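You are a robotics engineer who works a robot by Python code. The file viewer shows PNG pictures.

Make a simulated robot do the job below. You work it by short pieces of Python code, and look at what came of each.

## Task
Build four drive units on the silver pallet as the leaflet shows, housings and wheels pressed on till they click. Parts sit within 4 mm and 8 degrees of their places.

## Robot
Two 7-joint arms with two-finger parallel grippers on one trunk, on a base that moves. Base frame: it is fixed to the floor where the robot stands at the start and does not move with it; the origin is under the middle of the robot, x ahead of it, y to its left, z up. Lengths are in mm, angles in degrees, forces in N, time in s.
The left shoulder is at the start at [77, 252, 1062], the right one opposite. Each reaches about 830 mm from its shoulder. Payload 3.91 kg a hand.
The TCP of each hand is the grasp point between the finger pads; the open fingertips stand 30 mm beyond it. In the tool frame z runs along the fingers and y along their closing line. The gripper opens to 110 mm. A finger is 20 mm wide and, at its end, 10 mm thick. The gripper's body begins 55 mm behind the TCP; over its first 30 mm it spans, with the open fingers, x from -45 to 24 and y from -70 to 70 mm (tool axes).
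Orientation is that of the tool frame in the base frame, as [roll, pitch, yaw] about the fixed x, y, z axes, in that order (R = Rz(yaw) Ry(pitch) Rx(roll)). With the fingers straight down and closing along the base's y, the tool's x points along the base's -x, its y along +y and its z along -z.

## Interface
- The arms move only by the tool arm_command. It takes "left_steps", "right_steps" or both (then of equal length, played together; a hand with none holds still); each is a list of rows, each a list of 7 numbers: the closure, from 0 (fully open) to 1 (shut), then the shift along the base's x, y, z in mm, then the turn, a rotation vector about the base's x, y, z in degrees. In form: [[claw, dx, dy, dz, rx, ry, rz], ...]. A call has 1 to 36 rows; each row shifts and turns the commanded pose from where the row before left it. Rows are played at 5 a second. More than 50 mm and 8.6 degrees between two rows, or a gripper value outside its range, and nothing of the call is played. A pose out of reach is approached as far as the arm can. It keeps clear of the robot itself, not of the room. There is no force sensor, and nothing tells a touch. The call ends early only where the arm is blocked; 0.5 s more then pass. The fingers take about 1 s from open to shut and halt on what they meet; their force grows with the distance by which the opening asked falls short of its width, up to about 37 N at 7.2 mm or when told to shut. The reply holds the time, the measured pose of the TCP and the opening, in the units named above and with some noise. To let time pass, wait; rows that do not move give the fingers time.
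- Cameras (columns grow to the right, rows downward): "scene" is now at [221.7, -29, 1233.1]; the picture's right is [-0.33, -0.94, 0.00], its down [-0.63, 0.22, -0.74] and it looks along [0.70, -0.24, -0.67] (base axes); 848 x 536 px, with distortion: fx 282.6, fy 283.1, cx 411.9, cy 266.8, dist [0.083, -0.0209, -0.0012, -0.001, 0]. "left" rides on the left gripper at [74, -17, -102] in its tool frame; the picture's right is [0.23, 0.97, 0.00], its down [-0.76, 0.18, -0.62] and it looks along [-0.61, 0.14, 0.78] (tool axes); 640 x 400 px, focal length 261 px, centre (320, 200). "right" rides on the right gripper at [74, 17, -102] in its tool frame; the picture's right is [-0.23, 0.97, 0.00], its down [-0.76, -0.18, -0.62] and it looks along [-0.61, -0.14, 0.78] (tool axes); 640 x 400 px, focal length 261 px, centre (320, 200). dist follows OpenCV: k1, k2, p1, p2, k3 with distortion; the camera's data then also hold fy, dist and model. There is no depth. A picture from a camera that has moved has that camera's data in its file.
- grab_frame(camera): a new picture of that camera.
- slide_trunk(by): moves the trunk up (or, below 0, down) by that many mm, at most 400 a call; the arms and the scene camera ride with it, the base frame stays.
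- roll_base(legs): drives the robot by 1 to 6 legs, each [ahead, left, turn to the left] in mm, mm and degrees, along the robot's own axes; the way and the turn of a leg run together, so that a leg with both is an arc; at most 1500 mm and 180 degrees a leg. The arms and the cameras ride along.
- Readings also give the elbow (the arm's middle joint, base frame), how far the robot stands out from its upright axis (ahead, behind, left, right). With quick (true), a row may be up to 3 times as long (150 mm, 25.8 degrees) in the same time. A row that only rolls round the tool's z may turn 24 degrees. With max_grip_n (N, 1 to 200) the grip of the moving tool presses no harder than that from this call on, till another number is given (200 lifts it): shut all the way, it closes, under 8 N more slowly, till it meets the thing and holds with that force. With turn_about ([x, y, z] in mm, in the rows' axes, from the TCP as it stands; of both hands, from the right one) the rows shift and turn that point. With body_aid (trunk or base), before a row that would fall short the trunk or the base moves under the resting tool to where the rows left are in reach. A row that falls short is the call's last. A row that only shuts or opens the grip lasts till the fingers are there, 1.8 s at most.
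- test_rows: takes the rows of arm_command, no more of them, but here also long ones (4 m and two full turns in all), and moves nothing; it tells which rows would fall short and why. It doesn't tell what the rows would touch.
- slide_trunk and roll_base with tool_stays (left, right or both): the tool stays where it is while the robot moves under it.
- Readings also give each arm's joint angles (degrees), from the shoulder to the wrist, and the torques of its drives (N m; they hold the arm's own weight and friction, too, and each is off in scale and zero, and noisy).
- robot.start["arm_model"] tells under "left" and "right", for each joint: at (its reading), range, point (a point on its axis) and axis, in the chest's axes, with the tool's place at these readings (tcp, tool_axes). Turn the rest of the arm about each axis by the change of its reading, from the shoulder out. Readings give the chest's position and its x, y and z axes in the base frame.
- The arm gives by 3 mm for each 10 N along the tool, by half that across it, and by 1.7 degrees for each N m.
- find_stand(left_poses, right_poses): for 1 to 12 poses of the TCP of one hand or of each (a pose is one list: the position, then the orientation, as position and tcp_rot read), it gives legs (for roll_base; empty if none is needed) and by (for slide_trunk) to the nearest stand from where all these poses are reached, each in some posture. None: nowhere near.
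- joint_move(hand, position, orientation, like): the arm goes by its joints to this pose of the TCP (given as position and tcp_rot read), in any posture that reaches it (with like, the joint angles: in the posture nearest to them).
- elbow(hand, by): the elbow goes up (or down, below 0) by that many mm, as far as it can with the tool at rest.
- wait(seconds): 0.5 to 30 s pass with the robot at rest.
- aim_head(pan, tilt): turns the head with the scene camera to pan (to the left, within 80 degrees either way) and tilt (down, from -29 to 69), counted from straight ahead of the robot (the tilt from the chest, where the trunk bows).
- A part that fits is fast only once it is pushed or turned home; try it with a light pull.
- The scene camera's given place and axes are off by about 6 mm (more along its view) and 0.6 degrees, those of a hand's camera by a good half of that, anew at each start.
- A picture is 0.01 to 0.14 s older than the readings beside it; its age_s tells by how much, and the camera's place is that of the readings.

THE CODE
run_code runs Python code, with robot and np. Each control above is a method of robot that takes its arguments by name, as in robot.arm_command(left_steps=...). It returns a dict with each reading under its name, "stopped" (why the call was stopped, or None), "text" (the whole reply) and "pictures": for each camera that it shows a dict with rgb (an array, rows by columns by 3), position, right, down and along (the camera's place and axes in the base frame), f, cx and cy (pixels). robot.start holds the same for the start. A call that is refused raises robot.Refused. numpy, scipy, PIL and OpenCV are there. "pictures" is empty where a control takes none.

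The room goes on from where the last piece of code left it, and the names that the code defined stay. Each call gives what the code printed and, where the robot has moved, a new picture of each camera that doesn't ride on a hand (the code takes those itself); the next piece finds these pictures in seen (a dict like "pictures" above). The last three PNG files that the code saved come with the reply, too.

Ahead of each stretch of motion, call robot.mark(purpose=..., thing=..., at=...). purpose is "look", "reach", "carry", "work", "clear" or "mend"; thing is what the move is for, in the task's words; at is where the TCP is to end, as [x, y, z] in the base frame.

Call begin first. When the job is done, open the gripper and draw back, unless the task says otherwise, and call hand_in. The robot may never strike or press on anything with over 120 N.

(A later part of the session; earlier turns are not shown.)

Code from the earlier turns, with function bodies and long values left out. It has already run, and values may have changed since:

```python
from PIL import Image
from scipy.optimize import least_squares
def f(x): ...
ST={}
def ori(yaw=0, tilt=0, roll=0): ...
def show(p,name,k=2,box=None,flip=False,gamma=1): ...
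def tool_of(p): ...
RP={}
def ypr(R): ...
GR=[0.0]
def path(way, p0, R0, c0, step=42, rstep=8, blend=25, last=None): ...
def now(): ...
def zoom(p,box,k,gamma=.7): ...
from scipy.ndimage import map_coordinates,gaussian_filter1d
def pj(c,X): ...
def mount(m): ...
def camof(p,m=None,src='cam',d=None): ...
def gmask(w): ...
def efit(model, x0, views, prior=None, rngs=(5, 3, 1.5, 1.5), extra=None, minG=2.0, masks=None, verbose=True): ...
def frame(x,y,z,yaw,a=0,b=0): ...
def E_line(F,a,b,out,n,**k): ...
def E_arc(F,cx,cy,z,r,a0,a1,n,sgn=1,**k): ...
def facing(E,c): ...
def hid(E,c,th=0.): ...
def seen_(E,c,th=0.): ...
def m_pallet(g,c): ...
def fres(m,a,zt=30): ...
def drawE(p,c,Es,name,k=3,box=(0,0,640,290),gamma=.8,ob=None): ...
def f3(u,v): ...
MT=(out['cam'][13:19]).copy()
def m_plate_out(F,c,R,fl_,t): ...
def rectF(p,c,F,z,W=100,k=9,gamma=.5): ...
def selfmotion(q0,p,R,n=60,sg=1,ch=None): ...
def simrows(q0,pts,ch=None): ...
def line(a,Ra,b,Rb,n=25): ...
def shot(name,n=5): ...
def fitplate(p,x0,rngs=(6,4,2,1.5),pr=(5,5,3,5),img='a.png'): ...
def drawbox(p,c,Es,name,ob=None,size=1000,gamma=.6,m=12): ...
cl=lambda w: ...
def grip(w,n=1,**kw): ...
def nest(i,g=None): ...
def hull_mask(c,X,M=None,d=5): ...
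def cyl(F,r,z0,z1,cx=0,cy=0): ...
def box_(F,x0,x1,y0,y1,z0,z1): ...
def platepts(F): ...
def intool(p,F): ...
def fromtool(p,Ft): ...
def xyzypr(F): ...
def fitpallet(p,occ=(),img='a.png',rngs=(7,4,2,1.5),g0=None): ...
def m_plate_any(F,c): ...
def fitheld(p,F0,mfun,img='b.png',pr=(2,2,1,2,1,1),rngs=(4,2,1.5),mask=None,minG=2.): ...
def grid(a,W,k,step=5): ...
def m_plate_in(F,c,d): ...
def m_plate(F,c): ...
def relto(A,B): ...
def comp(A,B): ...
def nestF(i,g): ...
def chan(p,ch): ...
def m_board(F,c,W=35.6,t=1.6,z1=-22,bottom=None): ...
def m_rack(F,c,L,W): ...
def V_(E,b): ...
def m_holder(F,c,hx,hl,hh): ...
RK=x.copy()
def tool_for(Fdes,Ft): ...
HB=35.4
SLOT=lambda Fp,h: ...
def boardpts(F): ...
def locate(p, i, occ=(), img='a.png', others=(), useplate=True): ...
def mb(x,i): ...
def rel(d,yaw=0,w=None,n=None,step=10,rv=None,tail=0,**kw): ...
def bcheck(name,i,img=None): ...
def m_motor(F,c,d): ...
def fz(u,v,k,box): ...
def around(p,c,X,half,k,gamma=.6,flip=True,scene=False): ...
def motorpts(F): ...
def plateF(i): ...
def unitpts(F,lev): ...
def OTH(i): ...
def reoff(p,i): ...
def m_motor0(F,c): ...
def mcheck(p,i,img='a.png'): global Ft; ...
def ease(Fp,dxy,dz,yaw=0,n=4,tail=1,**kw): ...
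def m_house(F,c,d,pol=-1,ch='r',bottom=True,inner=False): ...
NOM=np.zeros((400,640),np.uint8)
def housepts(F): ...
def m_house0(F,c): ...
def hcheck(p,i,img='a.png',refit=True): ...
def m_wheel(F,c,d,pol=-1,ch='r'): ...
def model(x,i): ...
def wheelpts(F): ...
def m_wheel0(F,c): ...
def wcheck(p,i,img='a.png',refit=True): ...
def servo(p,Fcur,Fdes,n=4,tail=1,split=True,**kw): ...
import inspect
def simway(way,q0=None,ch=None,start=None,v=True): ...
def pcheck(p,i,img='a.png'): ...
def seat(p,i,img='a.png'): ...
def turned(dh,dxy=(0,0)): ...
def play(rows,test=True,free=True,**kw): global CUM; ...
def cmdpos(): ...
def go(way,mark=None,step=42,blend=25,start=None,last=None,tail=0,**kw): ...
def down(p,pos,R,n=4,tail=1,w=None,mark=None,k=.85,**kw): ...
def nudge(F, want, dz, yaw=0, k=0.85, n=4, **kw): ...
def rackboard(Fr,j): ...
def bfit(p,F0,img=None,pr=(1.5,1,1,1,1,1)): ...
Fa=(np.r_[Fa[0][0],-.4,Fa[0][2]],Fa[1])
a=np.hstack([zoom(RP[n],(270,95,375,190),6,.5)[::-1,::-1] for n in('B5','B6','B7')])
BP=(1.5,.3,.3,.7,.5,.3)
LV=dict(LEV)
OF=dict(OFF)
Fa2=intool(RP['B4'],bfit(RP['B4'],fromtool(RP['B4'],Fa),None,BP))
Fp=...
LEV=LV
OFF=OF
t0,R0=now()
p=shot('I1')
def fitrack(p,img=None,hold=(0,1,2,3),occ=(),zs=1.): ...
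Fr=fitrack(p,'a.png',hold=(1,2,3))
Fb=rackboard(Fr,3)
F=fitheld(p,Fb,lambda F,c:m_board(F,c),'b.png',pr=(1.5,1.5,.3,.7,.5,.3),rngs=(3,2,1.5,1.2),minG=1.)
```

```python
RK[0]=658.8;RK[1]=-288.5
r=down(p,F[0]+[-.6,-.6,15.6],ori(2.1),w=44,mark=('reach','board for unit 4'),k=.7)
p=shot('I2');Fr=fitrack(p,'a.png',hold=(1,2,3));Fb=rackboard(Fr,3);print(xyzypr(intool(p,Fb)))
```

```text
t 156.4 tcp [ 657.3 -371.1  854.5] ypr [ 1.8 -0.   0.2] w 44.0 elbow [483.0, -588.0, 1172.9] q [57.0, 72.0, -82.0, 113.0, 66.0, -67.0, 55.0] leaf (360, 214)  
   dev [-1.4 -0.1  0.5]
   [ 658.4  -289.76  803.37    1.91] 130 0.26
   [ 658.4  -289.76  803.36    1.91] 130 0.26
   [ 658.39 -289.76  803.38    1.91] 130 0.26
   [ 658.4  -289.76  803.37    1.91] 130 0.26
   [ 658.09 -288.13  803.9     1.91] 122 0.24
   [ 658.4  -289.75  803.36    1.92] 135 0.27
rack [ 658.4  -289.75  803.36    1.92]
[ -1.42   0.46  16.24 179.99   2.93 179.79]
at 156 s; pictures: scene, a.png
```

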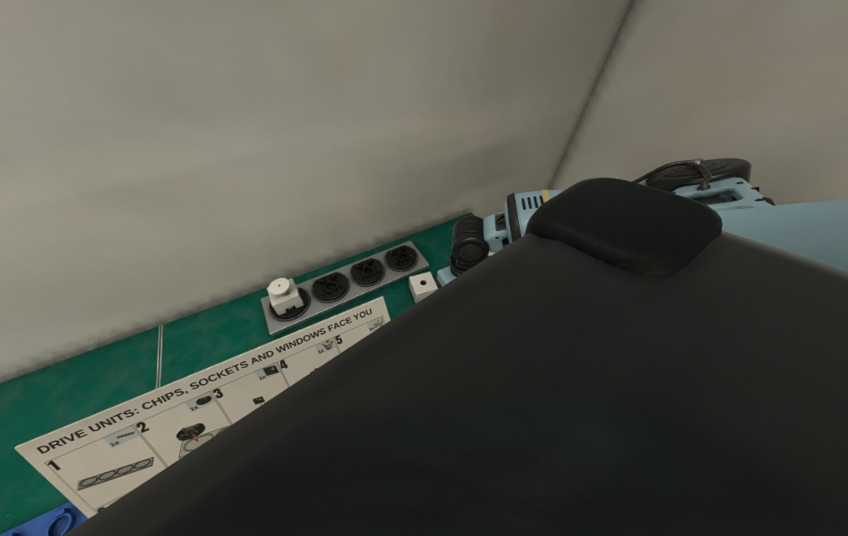

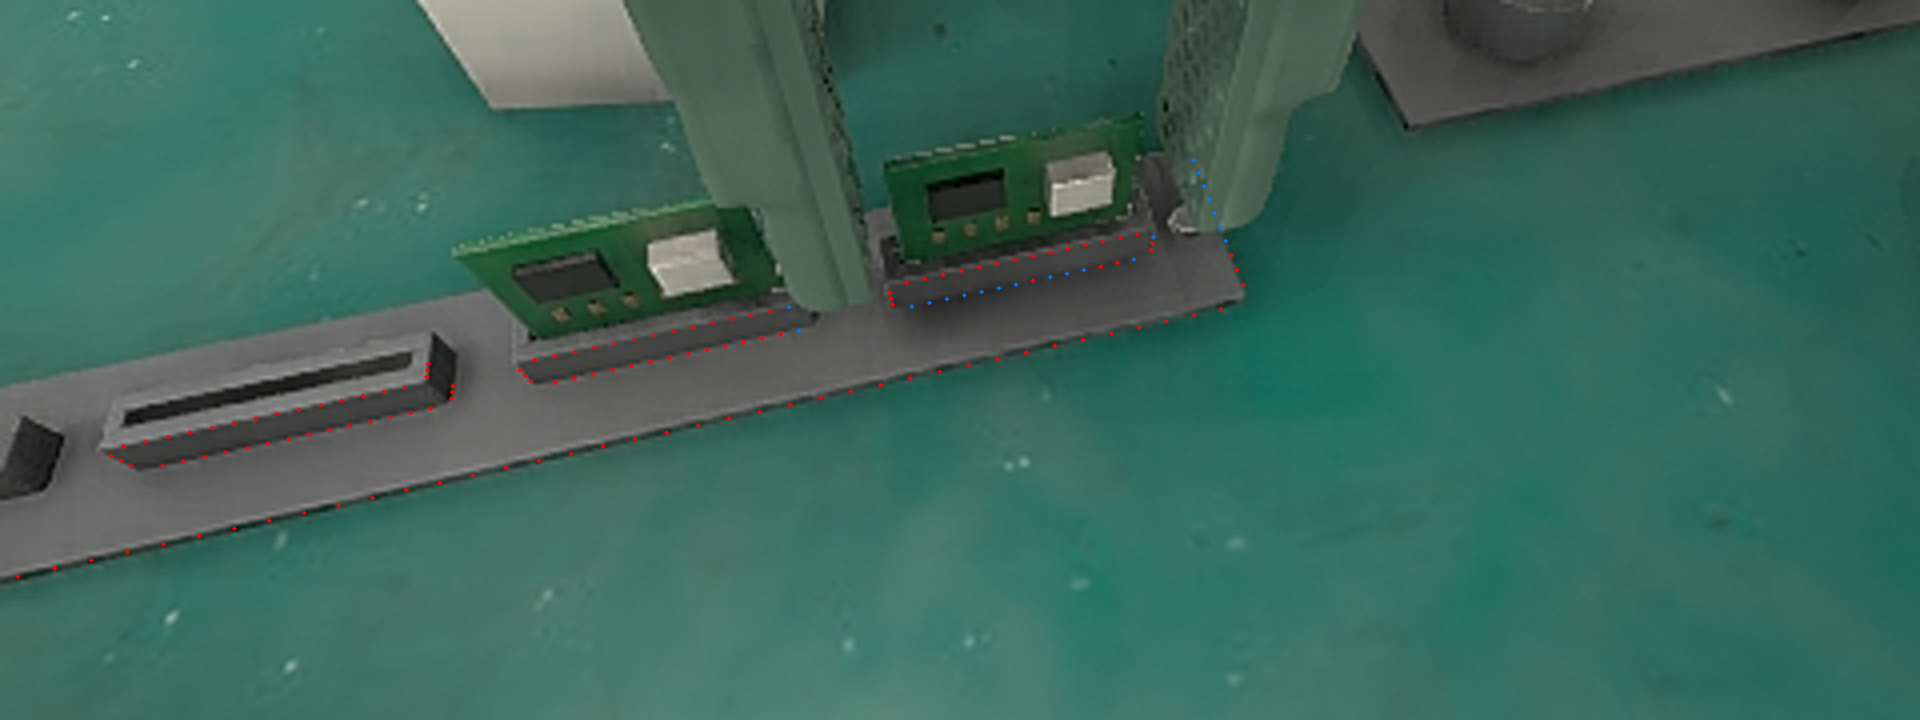

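```python
r=grip(20,max_grip_n=16)
p=shot('I3');Fr=fitrack(p,None,hold=(1,2,3));Fa=intool(p,rackboard(Fr,3));print(xyzypr(Fa));Fa=(np.r_[Fa[0][0],-.3,Fa[0][2]],Fa[1]);Ft=Fa
t,R=tool_for(comp(plateF(4),frame(17.5,-1.5,HB+14,0)),Ft);print(t,ypr(R))
t0,R0=tool_of(p)
robot.mark(purpose='carry',thing='board for unit 4',at=[float(v) for v in t])
rows=[[GR[0],0,0,5,0,0,0],[GR[0],0,0,9,0,0,0]]+path([(t0+[0,0,62],R0,GR[0]),(t+[-12,-3,24],R,GR[0]),(t,R,GR[0])],cmdpos()+[0,0,14],R0,GR[0],blend=20,last=.2)+[[GR[0],0,0,0,0,0,0]]
r=play(rows)
p=shot('I4');F=bfit(p,fromtool(p,Fa),'b.png',BP);Ft=intool(p,F);print('in tool',xyzypr(Ft))
def bcheck(p,i,img=None):
    Fb=fromtool(p,Ft);Fp=locate(p,i,[boardpts(Fb)]+OTH(i),img=img,others=OTH(i))
    e=xyzypr(relto(Fp,comp(Fb,frame(0,0,-HB,0))));print('bottom in plate frame (want 17.9,-0.3)',e,ST['right_joint torques'])
    return Fp,e
del_=OFF.copy()
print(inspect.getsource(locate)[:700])
```

```text
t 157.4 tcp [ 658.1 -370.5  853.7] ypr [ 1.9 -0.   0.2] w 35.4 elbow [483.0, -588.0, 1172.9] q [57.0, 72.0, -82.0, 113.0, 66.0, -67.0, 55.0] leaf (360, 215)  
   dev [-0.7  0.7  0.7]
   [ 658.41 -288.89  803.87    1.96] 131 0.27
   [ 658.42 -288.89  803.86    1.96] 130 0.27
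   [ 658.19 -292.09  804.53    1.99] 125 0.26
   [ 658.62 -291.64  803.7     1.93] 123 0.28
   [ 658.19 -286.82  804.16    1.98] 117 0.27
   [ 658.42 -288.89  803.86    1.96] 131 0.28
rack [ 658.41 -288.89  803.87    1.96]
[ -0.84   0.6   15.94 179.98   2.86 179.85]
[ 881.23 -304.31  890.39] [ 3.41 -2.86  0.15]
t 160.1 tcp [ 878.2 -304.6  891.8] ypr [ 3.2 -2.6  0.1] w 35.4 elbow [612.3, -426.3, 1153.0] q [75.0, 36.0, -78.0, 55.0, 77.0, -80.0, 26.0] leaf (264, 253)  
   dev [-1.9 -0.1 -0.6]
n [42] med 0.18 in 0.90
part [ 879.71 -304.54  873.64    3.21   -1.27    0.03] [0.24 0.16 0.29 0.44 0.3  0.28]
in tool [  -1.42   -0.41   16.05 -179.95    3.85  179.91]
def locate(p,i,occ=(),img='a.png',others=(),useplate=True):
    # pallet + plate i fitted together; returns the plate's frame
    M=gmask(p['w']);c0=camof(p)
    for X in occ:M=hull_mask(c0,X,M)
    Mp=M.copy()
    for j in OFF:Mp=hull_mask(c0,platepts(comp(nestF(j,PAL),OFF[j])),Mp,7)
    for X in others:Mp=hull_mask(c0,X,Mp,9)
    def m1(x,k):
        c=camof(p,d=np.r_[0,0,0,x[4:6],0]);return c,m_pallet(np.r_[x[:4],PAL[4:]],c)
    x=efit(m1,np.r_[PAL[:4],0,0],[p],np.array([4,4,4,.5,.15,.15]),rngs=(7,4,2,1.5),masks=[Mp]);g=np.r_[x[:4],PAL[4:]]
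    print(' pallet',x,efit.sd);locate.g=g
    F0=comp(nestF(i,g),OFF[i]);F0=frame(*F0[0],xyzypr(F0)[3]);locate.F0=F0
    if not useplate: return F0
at 160 s; pictures: scene, b.png
```

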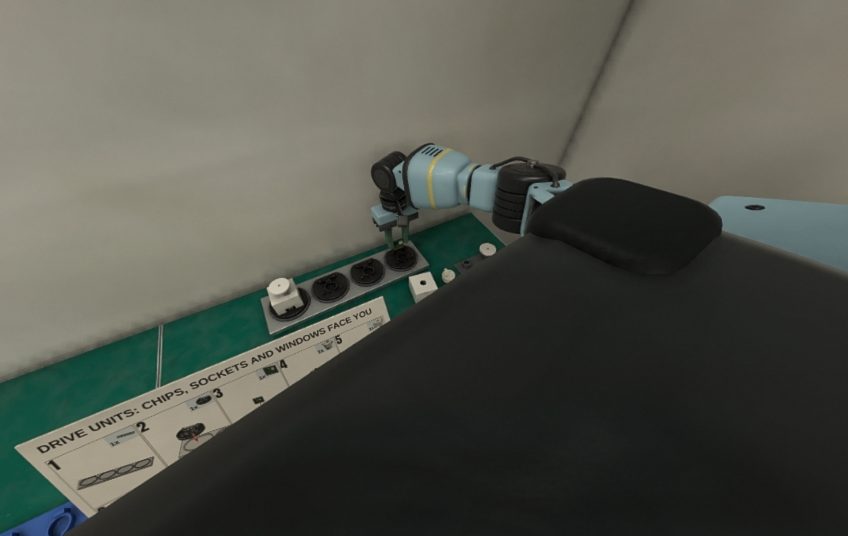

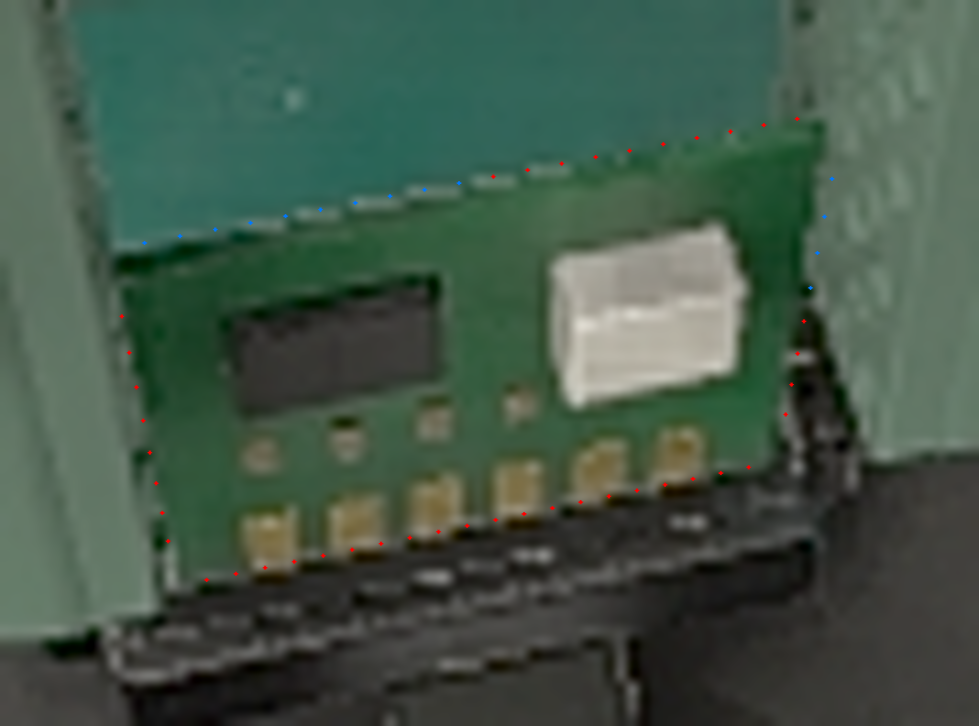

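```python
Fp,e=bcheck(p,4,'a.png');print(play.dev)
```

```text
n [81] med 0.11 in 0.89
 pallet [ 851.29 -146.84  812.03    3.28    0.08   -0.05] [0.25 0.2  0.19 0.06 0.09 0.13]
n [73] med 0.11 in 0.96
 plate [ 863.18 -304.62  822.72    3.54] moved [-0.14  0.4  -0.01  0.25] [0.08 0.07 0.13 0.41]
bottom in plate frame (want 17.9,-0.3) [17.29 -0.93 15.53 -0.32 -1.27  0.03] [19.72, 3.28, 6.26, 1.31, 0.05, 0.15, 0.13]
[-1.91 -0.06 -0.64]
at 160 s; pictures: a.png
```

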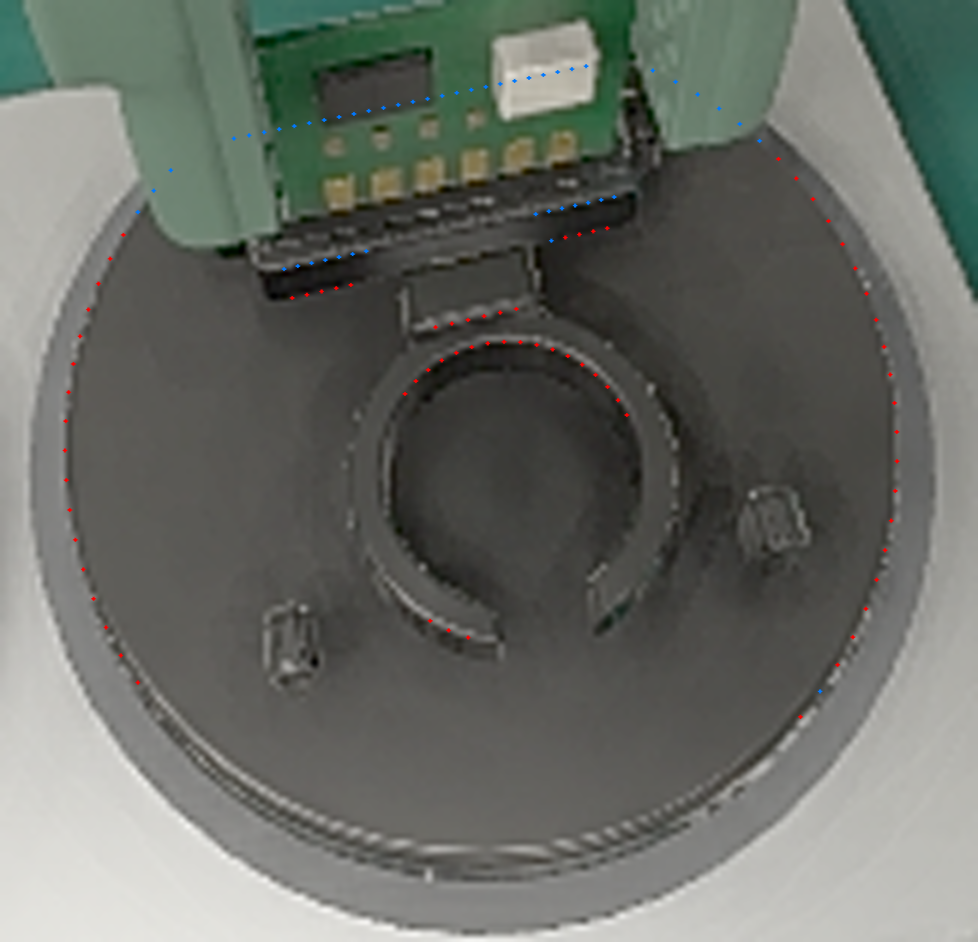

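```python
r=ease(Fp,[-.2,.6],-5.0,yaw=.3,n=3)
p=shot('I5');Fp,e=bcheck(p,4,None)
```

```text
t 161.0 tcp [ 880.4 -305.3  888.3] ypr [ 3.2 -2.6  0.1] w 35.4 elbow [614.1, -424.8, 1151.0] q [74.0, 36.0, -78.0, 54.0, 77.0, -80.0, 25.0] leaf (261, 251)  
   dev [0.1 0.4 2.3]
n [85] med 0.10 in 0.91
 pallet [ 851.75 -146.17  813.75    3.33    0.06   -0.02] [0.24 0.17 0.17 0.06 0.08 0.13]
n [74] med 0.11 in 0.97
 plate [ 863.64 -304.    824.44    3.44] moved [-0.28  0.34 -0.01  0.11] [0.08 0.07 0.13 0.42]
bottom in plate frame (want 17.9,-0.3) [18.7  -0.6  11.77 -0.21 -1.32  0.02] [17.29, 1.86, 5.49, 0.63, 0.06, 0.24, 0.12]
at 161 s; pictures: scene
```

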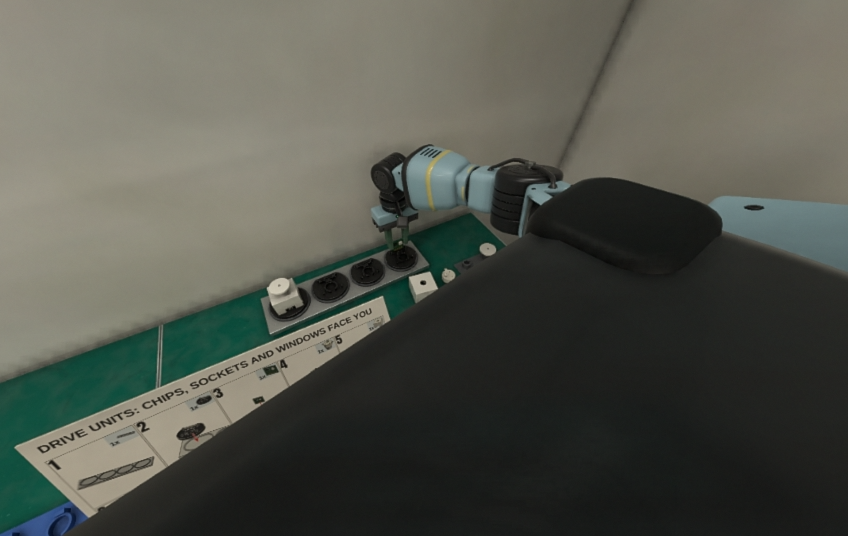

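```python
F=bfit(p,fromtool(p,Ft),None,BP);print('in tool',xyzypr(intool(p,F)))
a=np.hstack([zoom(RP[n],(270,95,375,190),6,.5)[::-1,::-1] for n in('B5','I4','I5')]);Image.fromarray(np.ascontiguousarray(a)).save('b.png')
```

```text
n [47] med 0.15 in 0.85
part [ 881.35 -303.6   871.48    3.51   -1.89    0.05] [0.22 0.16 0.29 0.42 0.25 0.27]
in tool [ -1.25  -0.46  16.18 179.77   4.41 179.93]
at 161 s; pictures: b.png
```

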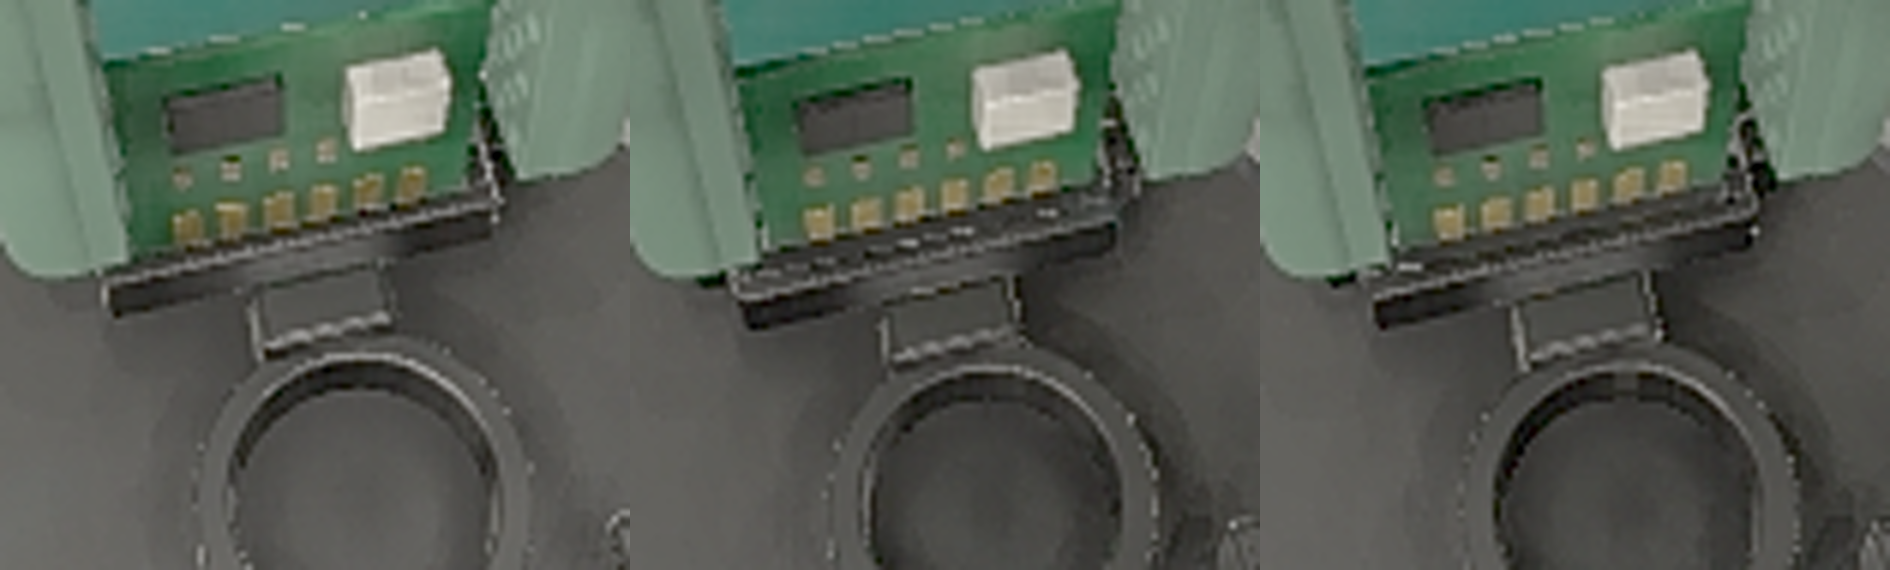

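```python
from scipy.ndimage import gaussian_filter
def btex(p,G,P3):
    c=mount(MT);uv=pj(c,G[0]+P3@G[1].T);im=np.sqrt(p['rgb'].astype(float))
    return np.stack([map_coordinates(gaussian_filter(im[...,k],.7),uv[:,::-1].T,order=1) for k in range(3)],1)
yy,zz=np.meshgrid(np.arange(-15,15.01,.4),np.arange(-34,-2,.6));P3=np.c_[np.full(yy.size,-.8),yy.ravel(),zz.ravel()]
REFT=btex(RP['B4'],Fa2,P3)
def bphoto(p,G0,zmin=-34,pr=(3,3,3,1,1.5,1)):
    m=P3[:,2]>=zmin;A=np.c_[REFT[m],np.ones(m.sum()),P3[m,1:]];x0=xyzypr(relto(Fa2,G0));pr=np.array(pr,float)
    c=mount(MT);im=np.sqrt(p['rgb'].astype(float));ims=[gaussian_filter(im[...,k],.7) for k in range(3)]
    def res(x):
        G=comp(Fa2,frame(*x));uv=pj(c,G[0]+P3[m]@G[1].T);T=np.stack([map_coordinates(q,uv[:,::-1].T,order=1) for q in ims],1)
        r=T-A@np.linalg.lstsq(A,T,rcond=None)[0];return np.r_[r.ravel()/T.std()*.8,(x-x0)/pr]
    s=least_squares(res,x0,diff_step=None,x_scale=[1,1,1,1,1,1],jac=lambda x:np.array([(res(x+d)-res(x-d))/.1 for d in np.eye(6)*.05]).T)
    G=comp(Fa2,frame(*s.x));print('board in tool',xyzypr(G),'bottom',comp(G,frame(0,0,-HB,0))[0],'rms %.3f'%np.sqrt(np.mean(s.fun**2)));return G
print('ref',xyzypr(Fa2),comp(Fa2,frame(0,0,-HB,0))[0])
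for n in('B5','B3','I3','I4','I5'):
    print(n);G=bphoto(RP[n],Fa2,zmin=-25 if n[1]=='3' else -33)
```

```text
ref [ -1.21  -0.21  15.81 179.91   3.02 179.98] [-3.08 -0.22 51.16]
B5
board in tool [  -1.32   -0.26   16.01 -179.99    3.17 -179.98] bottom [-3.28 -0.24 51.35] rms 0.072
B3
board in tool [   0.25   -1.29   20.56 -179.43   13.73 -178.22] bottom [-8.16 -0.28 54.93] rms 0.206
I3
board in tool [  -1.21   -0.34   16.83 -179.59    4.95 -179.97] bottom [-4.27 -0.35 52.1 ] rms 0.208
I4
board in tool [  -1.49    0.09   16.75 -179.82    4.12  178.91] bottom [-4.03 -0.6  52.05] rms 0.107
I5
board in tool [  -1.54    0.07   16.77 -179.75    4.11  178.94] bottom [-4.07 -0.6  52.07] rms 0.111
at 161 s; pictures: none, as the robot has not moved
```

```python
Ft=G;d=Fp[1]@[-1.05,.45,0]
r=play([[GR[0],d[0]*.3,d[1]*.3,1.8,0,0,0],[GR[0],d[0]*.7,d[1]*.7,0,0,0,0],[GR[0],0,0,-1.2,0,0,0],[GR[0],0,0,-1.6,0,0,0],[GR[0],0,0,0,0,0,0]])
p=shot('I6');Fp,e=bcheck(p,4,None)
a=np.hstack([zoom(RP[n],(270,95,375,190),6,.5)[::-1,::-1] for n in('B5','I5','I6')]);Image.fromarray(np.ascontiguousarray(a)).save('b.png')
```

```text
t 162.5 tcp [ 879.7 -304.6  885.1] ypr [ 3.2 -2.6  0. ] w 35.4 elbow [615.4, -420.7, 1149.6] q [74.0, 36.0, -78.0, 54.0, 77.0, -80.0, 26.0] leaf (260, 250)  
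   dev [ 0.3 -0.1  0.6]
n [84] med 0.11 in 0.93
 pallet [ 851.42 -147.62  814.23    3.22    0.1    -0.02] [0.24 0.21 0.18 0.05 0.09 0.13]
n [64] med 0.13 in 0.98
 plate [ 863.91 -305.12  824.96    3.54] moved [0.64 0.69 0.03 0.32] [0.09 0.07 0.13 0.6 ]
bottom in plate frame (want 17.9,-0.3) [17.74  0.25  7.83 -0.49 -1.47 -1.03] [19.81, 2.74, 6.26, 0.76, 0.07, 0.16, 0.04]
at 162 s; pictures: scene, b.png
```

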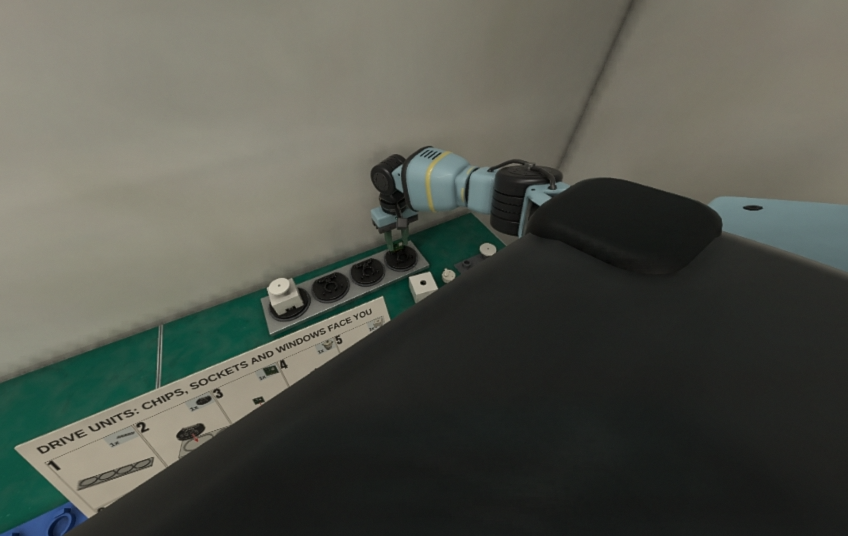

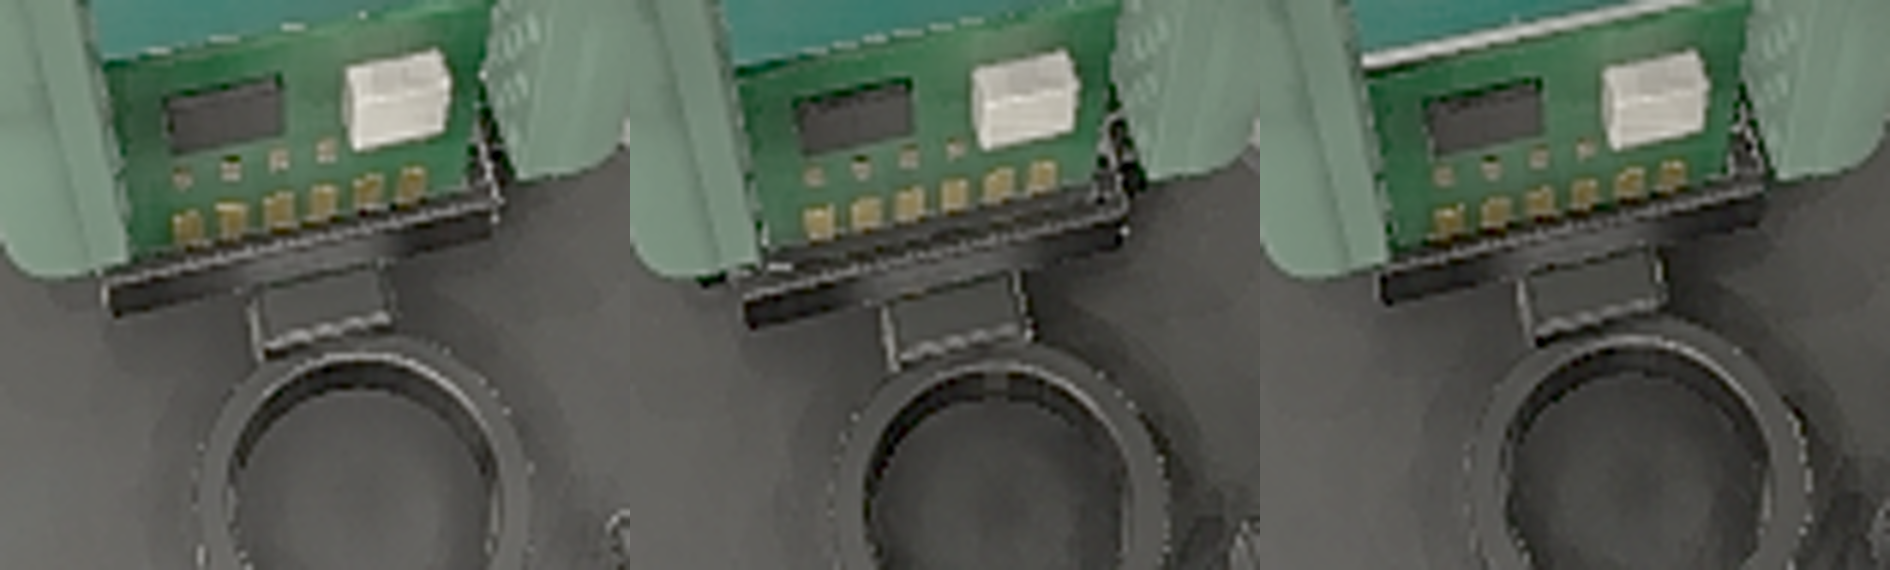

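```python
r=rel([0,0,-6.3],n=3,tail=1,free=False)
p=shot('I7');Fp,e=bcheck(p,4,None)
a=np.hstack([zoom(RP[n],(270,95,375,190),6,.5)[::-1,::-1] for n in('B7','I7')]);Image.fromarray(np.ascontiguousarray(a)).save('b.png')
```

```text
t 163.4 tcp [ 878.9 -304.1  878.6] ypr [ 3.2 -2.6  0.1] w 35.4 elbow [611.9, -426.0, 1145.0] q [74.0, 35.0, -78.0, 53.0, 76.0, -79.0, 25.0] leaf (257, 247)  
   dev [ 0.  -0.2  0.8]
n [89] med 0.12 in 0.90
 pallet [ 852.23 -147.58  813.83    3.2     0.1    -0.07] [0.21 0.16 0.15 0.06 0.08 0.12]
n [66] med 0.14 in 0.97
 plate [ 864.02 -305.19  824.56    3.54] moved [-0.02  0.6   0.03  0.33] [0.09 0.07 0.13 0.59]
bottom in plate frame (want 17.9,-0.3) [17.34  0.22  2.11 -0.64 -1.45 -1.04] [18.19, 2.1, 5.57, 1.05, 0.08, 0.24, 0.12]
at 163 s; pictures: scene, b.png
```

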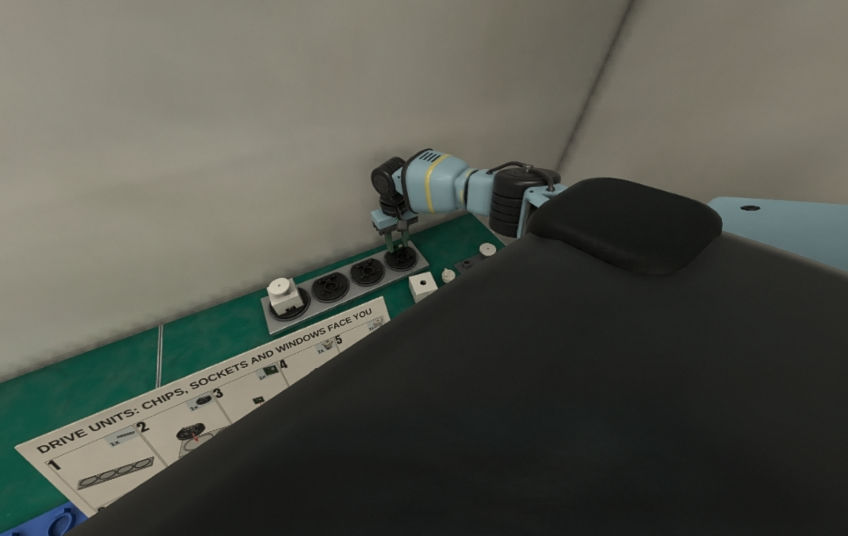

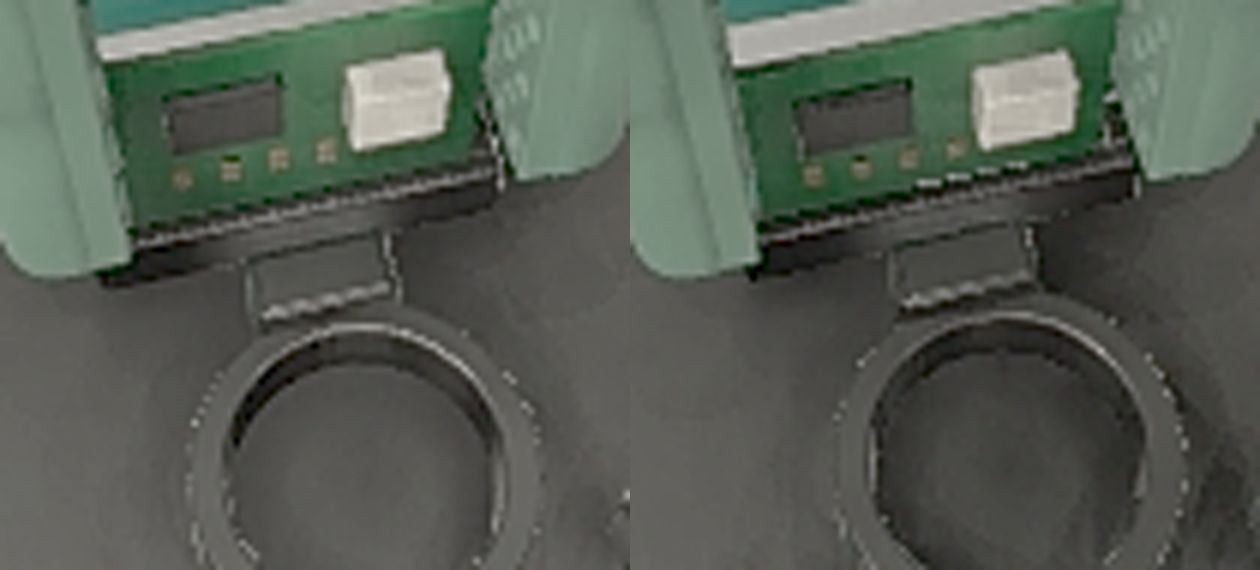

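```python
t0,R0=now();robot.mark(purpose='clear',thing='board for unit 4',at=[float(t0[0]),float(t0[1]),908.])
r=play([[cl(47),0,0,.5,0,0,0]],test=False)
p=shot('I8');LEV[4]=1;show(p,'b.png',6,(240,70,410,220),True,.55)
Fb=rackboard(frame(658.4,-289,802,2.0),2);print(xyzypr(Fb))
r=go([([t0[0],t0[1],910],ori(3,-2),cl(47)),([700,-314,902],ori(2),cl(47)),([Fb[0][0],Fb[0][1],877],ori(2.0),cl(47))],mark=('reach','board for unit 3'),blend=16,last=.25,tail=1)
p=shot('J1');Fr=fitrack(p,'a.png',hold=(1,2,3));Fb=rackboard(Fr,2);print(xyzypr(intool(p,Fb)))
F=fitheld(p,Fb,lambda F,c:m_board(F,c),None,pr=(1.5,1.5,.3,.7,.5,.3),rngs=(3,2,1.5,1.2),minG=1.);print(xyzypr(relto(Fb,F)))
```

```text
t 164.2 tcp [ 878.4 -303.8  878.1] ypr [ 3.8 -2.6  0.1] w 47.2 elbow [611.9, -426.0, 1145.0] q [74.0, 35.0, -78.0, 53.0, 76.0, -79.0, 25.0] leaf (258, 248)  
   dev [0.1 1.8 0.9]
[ 657.73 -315.38  836.8     2.     -2.9     0.  ]
t 166.1 tcp [ 655.4 -316.4  877.5] ypr [ 1.7 -0.3  0.1] w 47.2 elbow [507.0, -571.3, 1165.8] q [61.0, 66.0, -82.0, 117.0, 65.0, -74.0, 63.0] leaf (353, 162)  
   dev [-2.3 -0.8  0.9]
   [ 657.36 -289.27  802.7     2.11] 147 0.18
   [ 663.12 -289.06  802.62    2.15] 77 0.1
   [ 657.36 -289.27  802.7     2.11] 147 0.18
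   [ 663.46 -289.92  801.16    1.73] 75 0.44
   [ 656.87 -287.33  803.78    2.1 ] 126 0.21
   [ 662.92 -287.29  802.08    1.67] 67 0.44
rack [ 657.36 -289.27  802.7     2.11]
[ -1.84   0.4   40.44 179.63   3.13 179.82]
n [36] med 0.25 in 0.89
part [ 656.95 -315.83  837.39    2.61   -3.02   -0.  ] [0.2  0.16 0.29 0.49 0.5  0.29]
[ 0.2  -0.19 -0.13  0.5  -0.12  0.03]
at 166 s; pictures: scene, b.png, a.png
```

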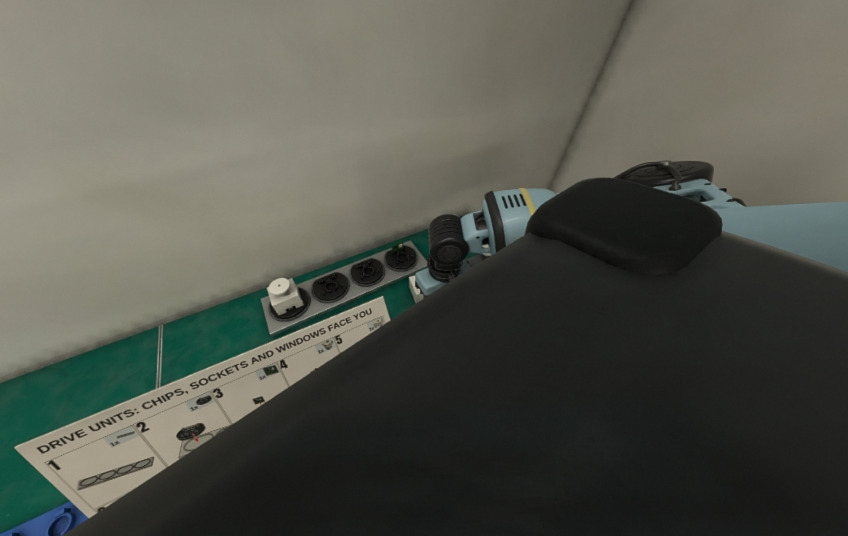

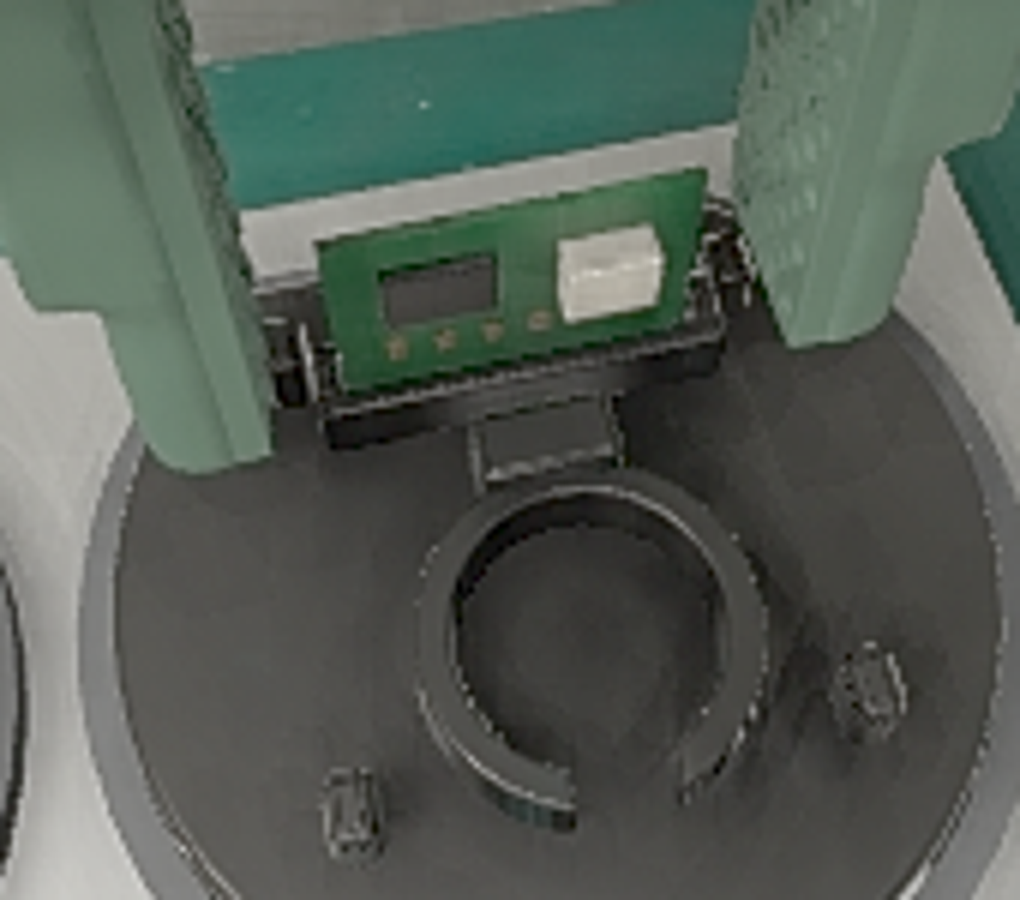

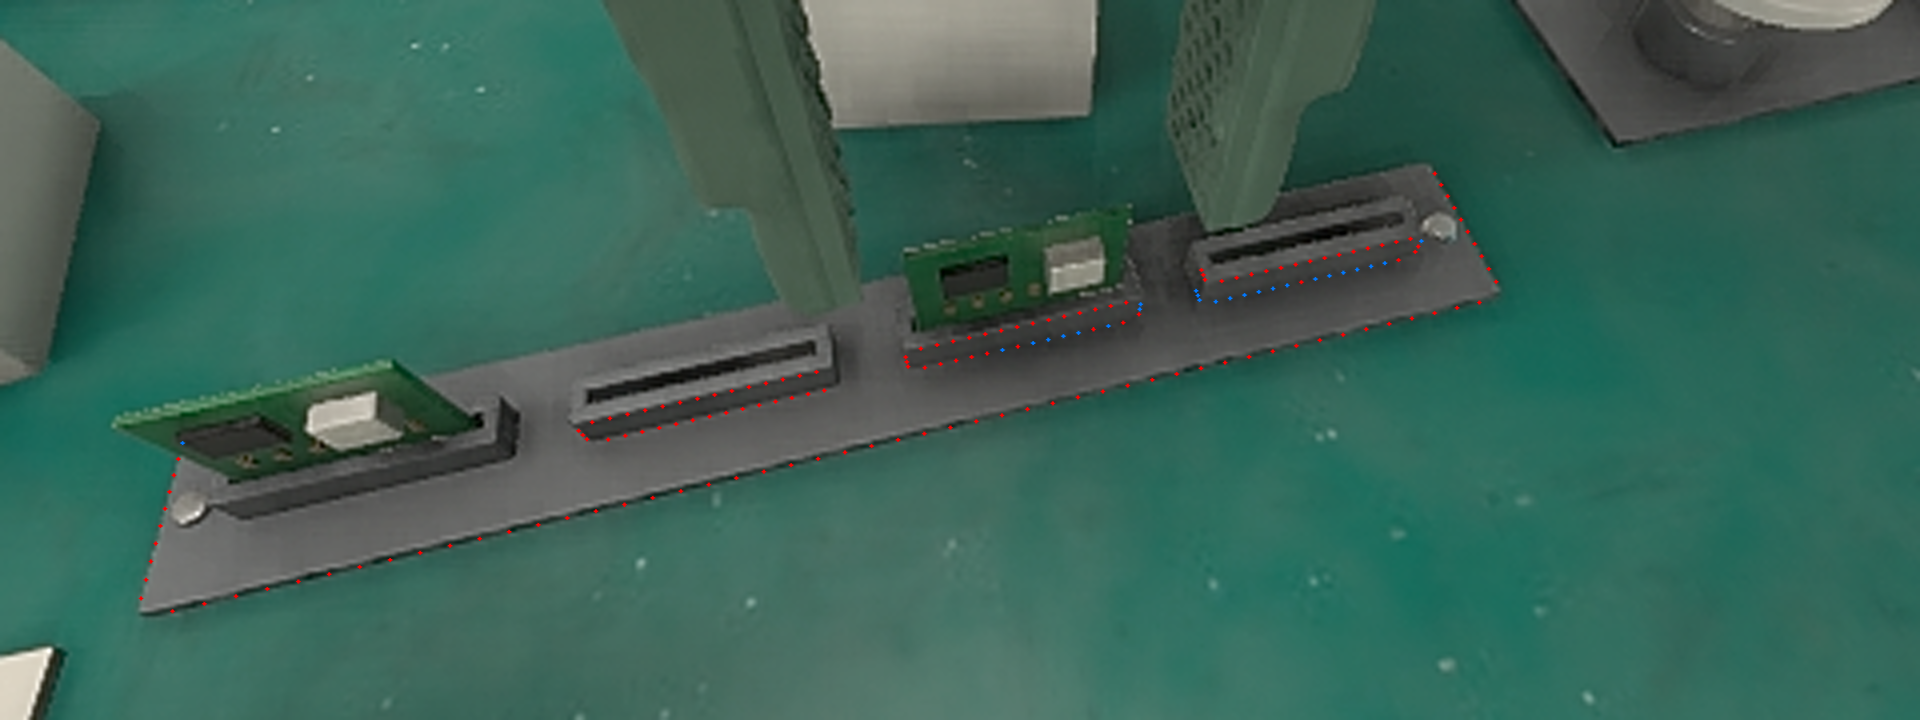

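```python
RK[0]=657.2;RK[1]=-289
r=down(p,F[0]+[-.6,0,15.6],ori(2.1),mark=('reach','board for unit 3'),k=.7)
p=shot('J2');Fr=fitrack(p,None,hold=(0,1,2,3));Fb=rackboard(Fr,2);print(xyzypr(intool(p,Fb)))
```

```text
t 167.3 tcp [ 656.7 -315.7  853.1] ypr [ 1.9  0.1 -0.1] w 47.2 elbow [507.6, -564.8, 1152.4] q [59.0, 64.0, -83.0, 114.0, 62.0, -72.0, 63.0] leaf (349, 162)  
   dev [-0.1  1.6  0.7]
   [ 658.06 -288.19  802.94    1.96] 177 0.24
   [ 658.06 -288.19  802.94    1.96] 177 0.24
   [ 657.66 -291.3   804.03    1.99] 145 0.32
   [ 657.62 -291.35  804.1     1.98] 146 0.33
   [ 657.17 -286.97  804.72    2.  ] 159 0.25
   [ 658.06 -288.18  802.94    1.95] 177 0.24
rack [ 658.06 -288.19  802.94    1.96]
[ -0.29  -0.67  15.68 179.83   2.87 179.96]
at 167 s; pictures: scene
```

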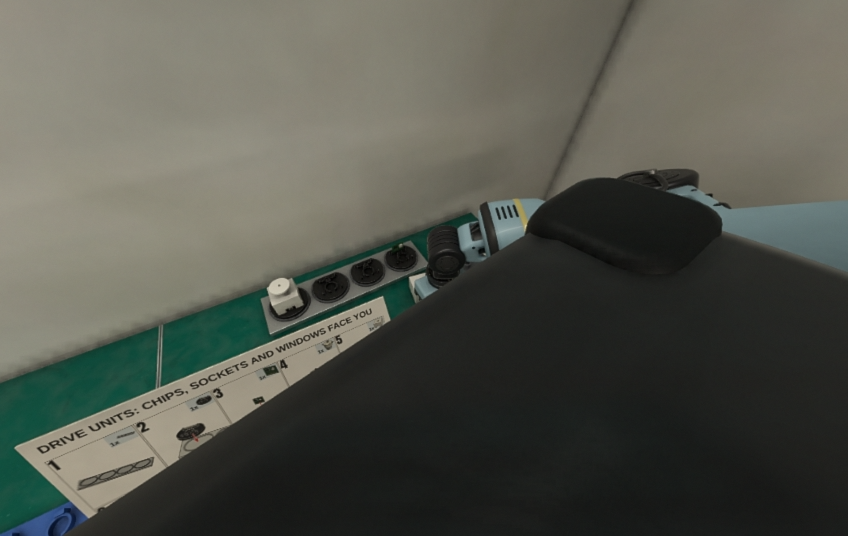

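```python
def carry_board(i,name,via=None,lift=62):
    global Ft,p,Fp,e
    Ft=Fa=(np.r_[Fa0[0][0]-.5,-.3,Fa0[0][2]],Fa0[1])
    t,R=tool_for(comp(plateF(i),frame(17.2,-1.5,HB+14,0)),Ft);print(t,ypr(R))
    t0,R0=tool_of(p)
    robot.mark(purpose='carry',thing='board for unit %d'%i,at=[float(v) for v in t])
    W=[(t0+np.array(v),R0,GR[0]) for v in (via or [[0,0,lift]])]
    rows=[[GR[0],0,0,5,0,0,0],[GR[0],0,0,9,0,0,0]]+path(W+[(t+[-12,-3,24],R,GR[0]),(t,R,GR[0])],cmdpos()+[0,0,14],R0,GR[0],blend=20,last=.2)+[[GR[0],0,0,0,0,0,0]]
    r=play(rows)
    p=shot(name);F=bfit(p,fromtool(p,Fa),'b.png',BP);G=intool(p,F);print('edge fit',xyzypr(G),comp(G,frame(0,0,-HB,0))[0]);Ft=bphoto(p,G,zmin=-33,pr=(1,1,1,.7,1,.4))
    Fp,e=bcheck(p,i,'a.png')
r=grip(20,max_grip_n=16)
p=shot('J3');Fr=fitrack(p,None,hold=(0,1,2,3));Fa0=intool(p,rackboard(Fr,2));print(xyzypr(Fa0))
carry_board(3,'J4')
```

```text
t 168.3 tcp [ 656.6 -315.9  853.1] ypr [ 2.2  0.1 -0. ] w 35.2 elbow [507.6, -564.8, 1152.4] q [59.0, 64.0, -83.0, 114.0, 62.0, -72.0, 63.0] leaf (349, 162)  
   dev [-0.5  1.6  0.2]
   [ 657.84 -287.58  802.85    1.98] 175 0.26
   [ 658.77 -288.79  801.07    1.9 ] 150 0.29
   [ 657.35 -290.54  804.14    2.02] 147 0.31
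   [ 657.34 -290.54  804.18    2.03] 146 0.31
   [ 657.84 -287.58  802.85    1.98] 175 0.26
   [ 657.84 -287.57  802.85    1.98] 175 0.27
rack [ 657.84 -287.58  802.85    1.98]
[  -0.44   -0.09   15.27 -179.71    2.85  179.88]
[ 874.69 -198.75  889.74] [ 3.48 -2.85  0.14]
t 171.2 tcp [ 874.9 -200.6  889.9] ypr [ 3.2 -2.9 -0.2] w 35.1 elbow [630.2, -358.5, 1144.2] q [76.0, 24.0, -78.0, 51.0, 74.0, -82.0, 34.0] leaf (209, 191)  
   dev [-0.2 -0.2  0.5]
n [43] med 0.11 in 0.88
part [ 874.93 -199.38  874.76    3.05   -0.37   -0.37] [0.21 0.17 0.29 0.42 0.24 0.28]
edge fit [  -1.27   -0.5    15.33 -179.76    3.29  179.87] [-3.3  -0.58 50.68]
board in tool [ -1.15  -0.11  15.63 179.68   3.88 179.39] bottom [-3.55 -0.47 50.95] rms 0.106
n [117] med 0.18 in 0.86
 pallet [ 851.44 -147.18  813.31    3.32    0.09   -0.02] [0.2  0.17 0.1  0.04 0.05 0.12]
n [73] med 0.11 in 1.00
 plate [ 857.65 -199.33  824.1     3.23] moved [-0.01  0.35  0.09  0.14] [0.08 0.07 0.13 0.42]
bottom in plate frame (want 17.9,-0.3) [17.71 -1.14 14.98  0.39 -0.96 -0.82] [21.02, 1.03, 6.01, 1.18, 0.08, 0.11, 0.05]
at 171 s; pictures: scene, b.png, a.png
```

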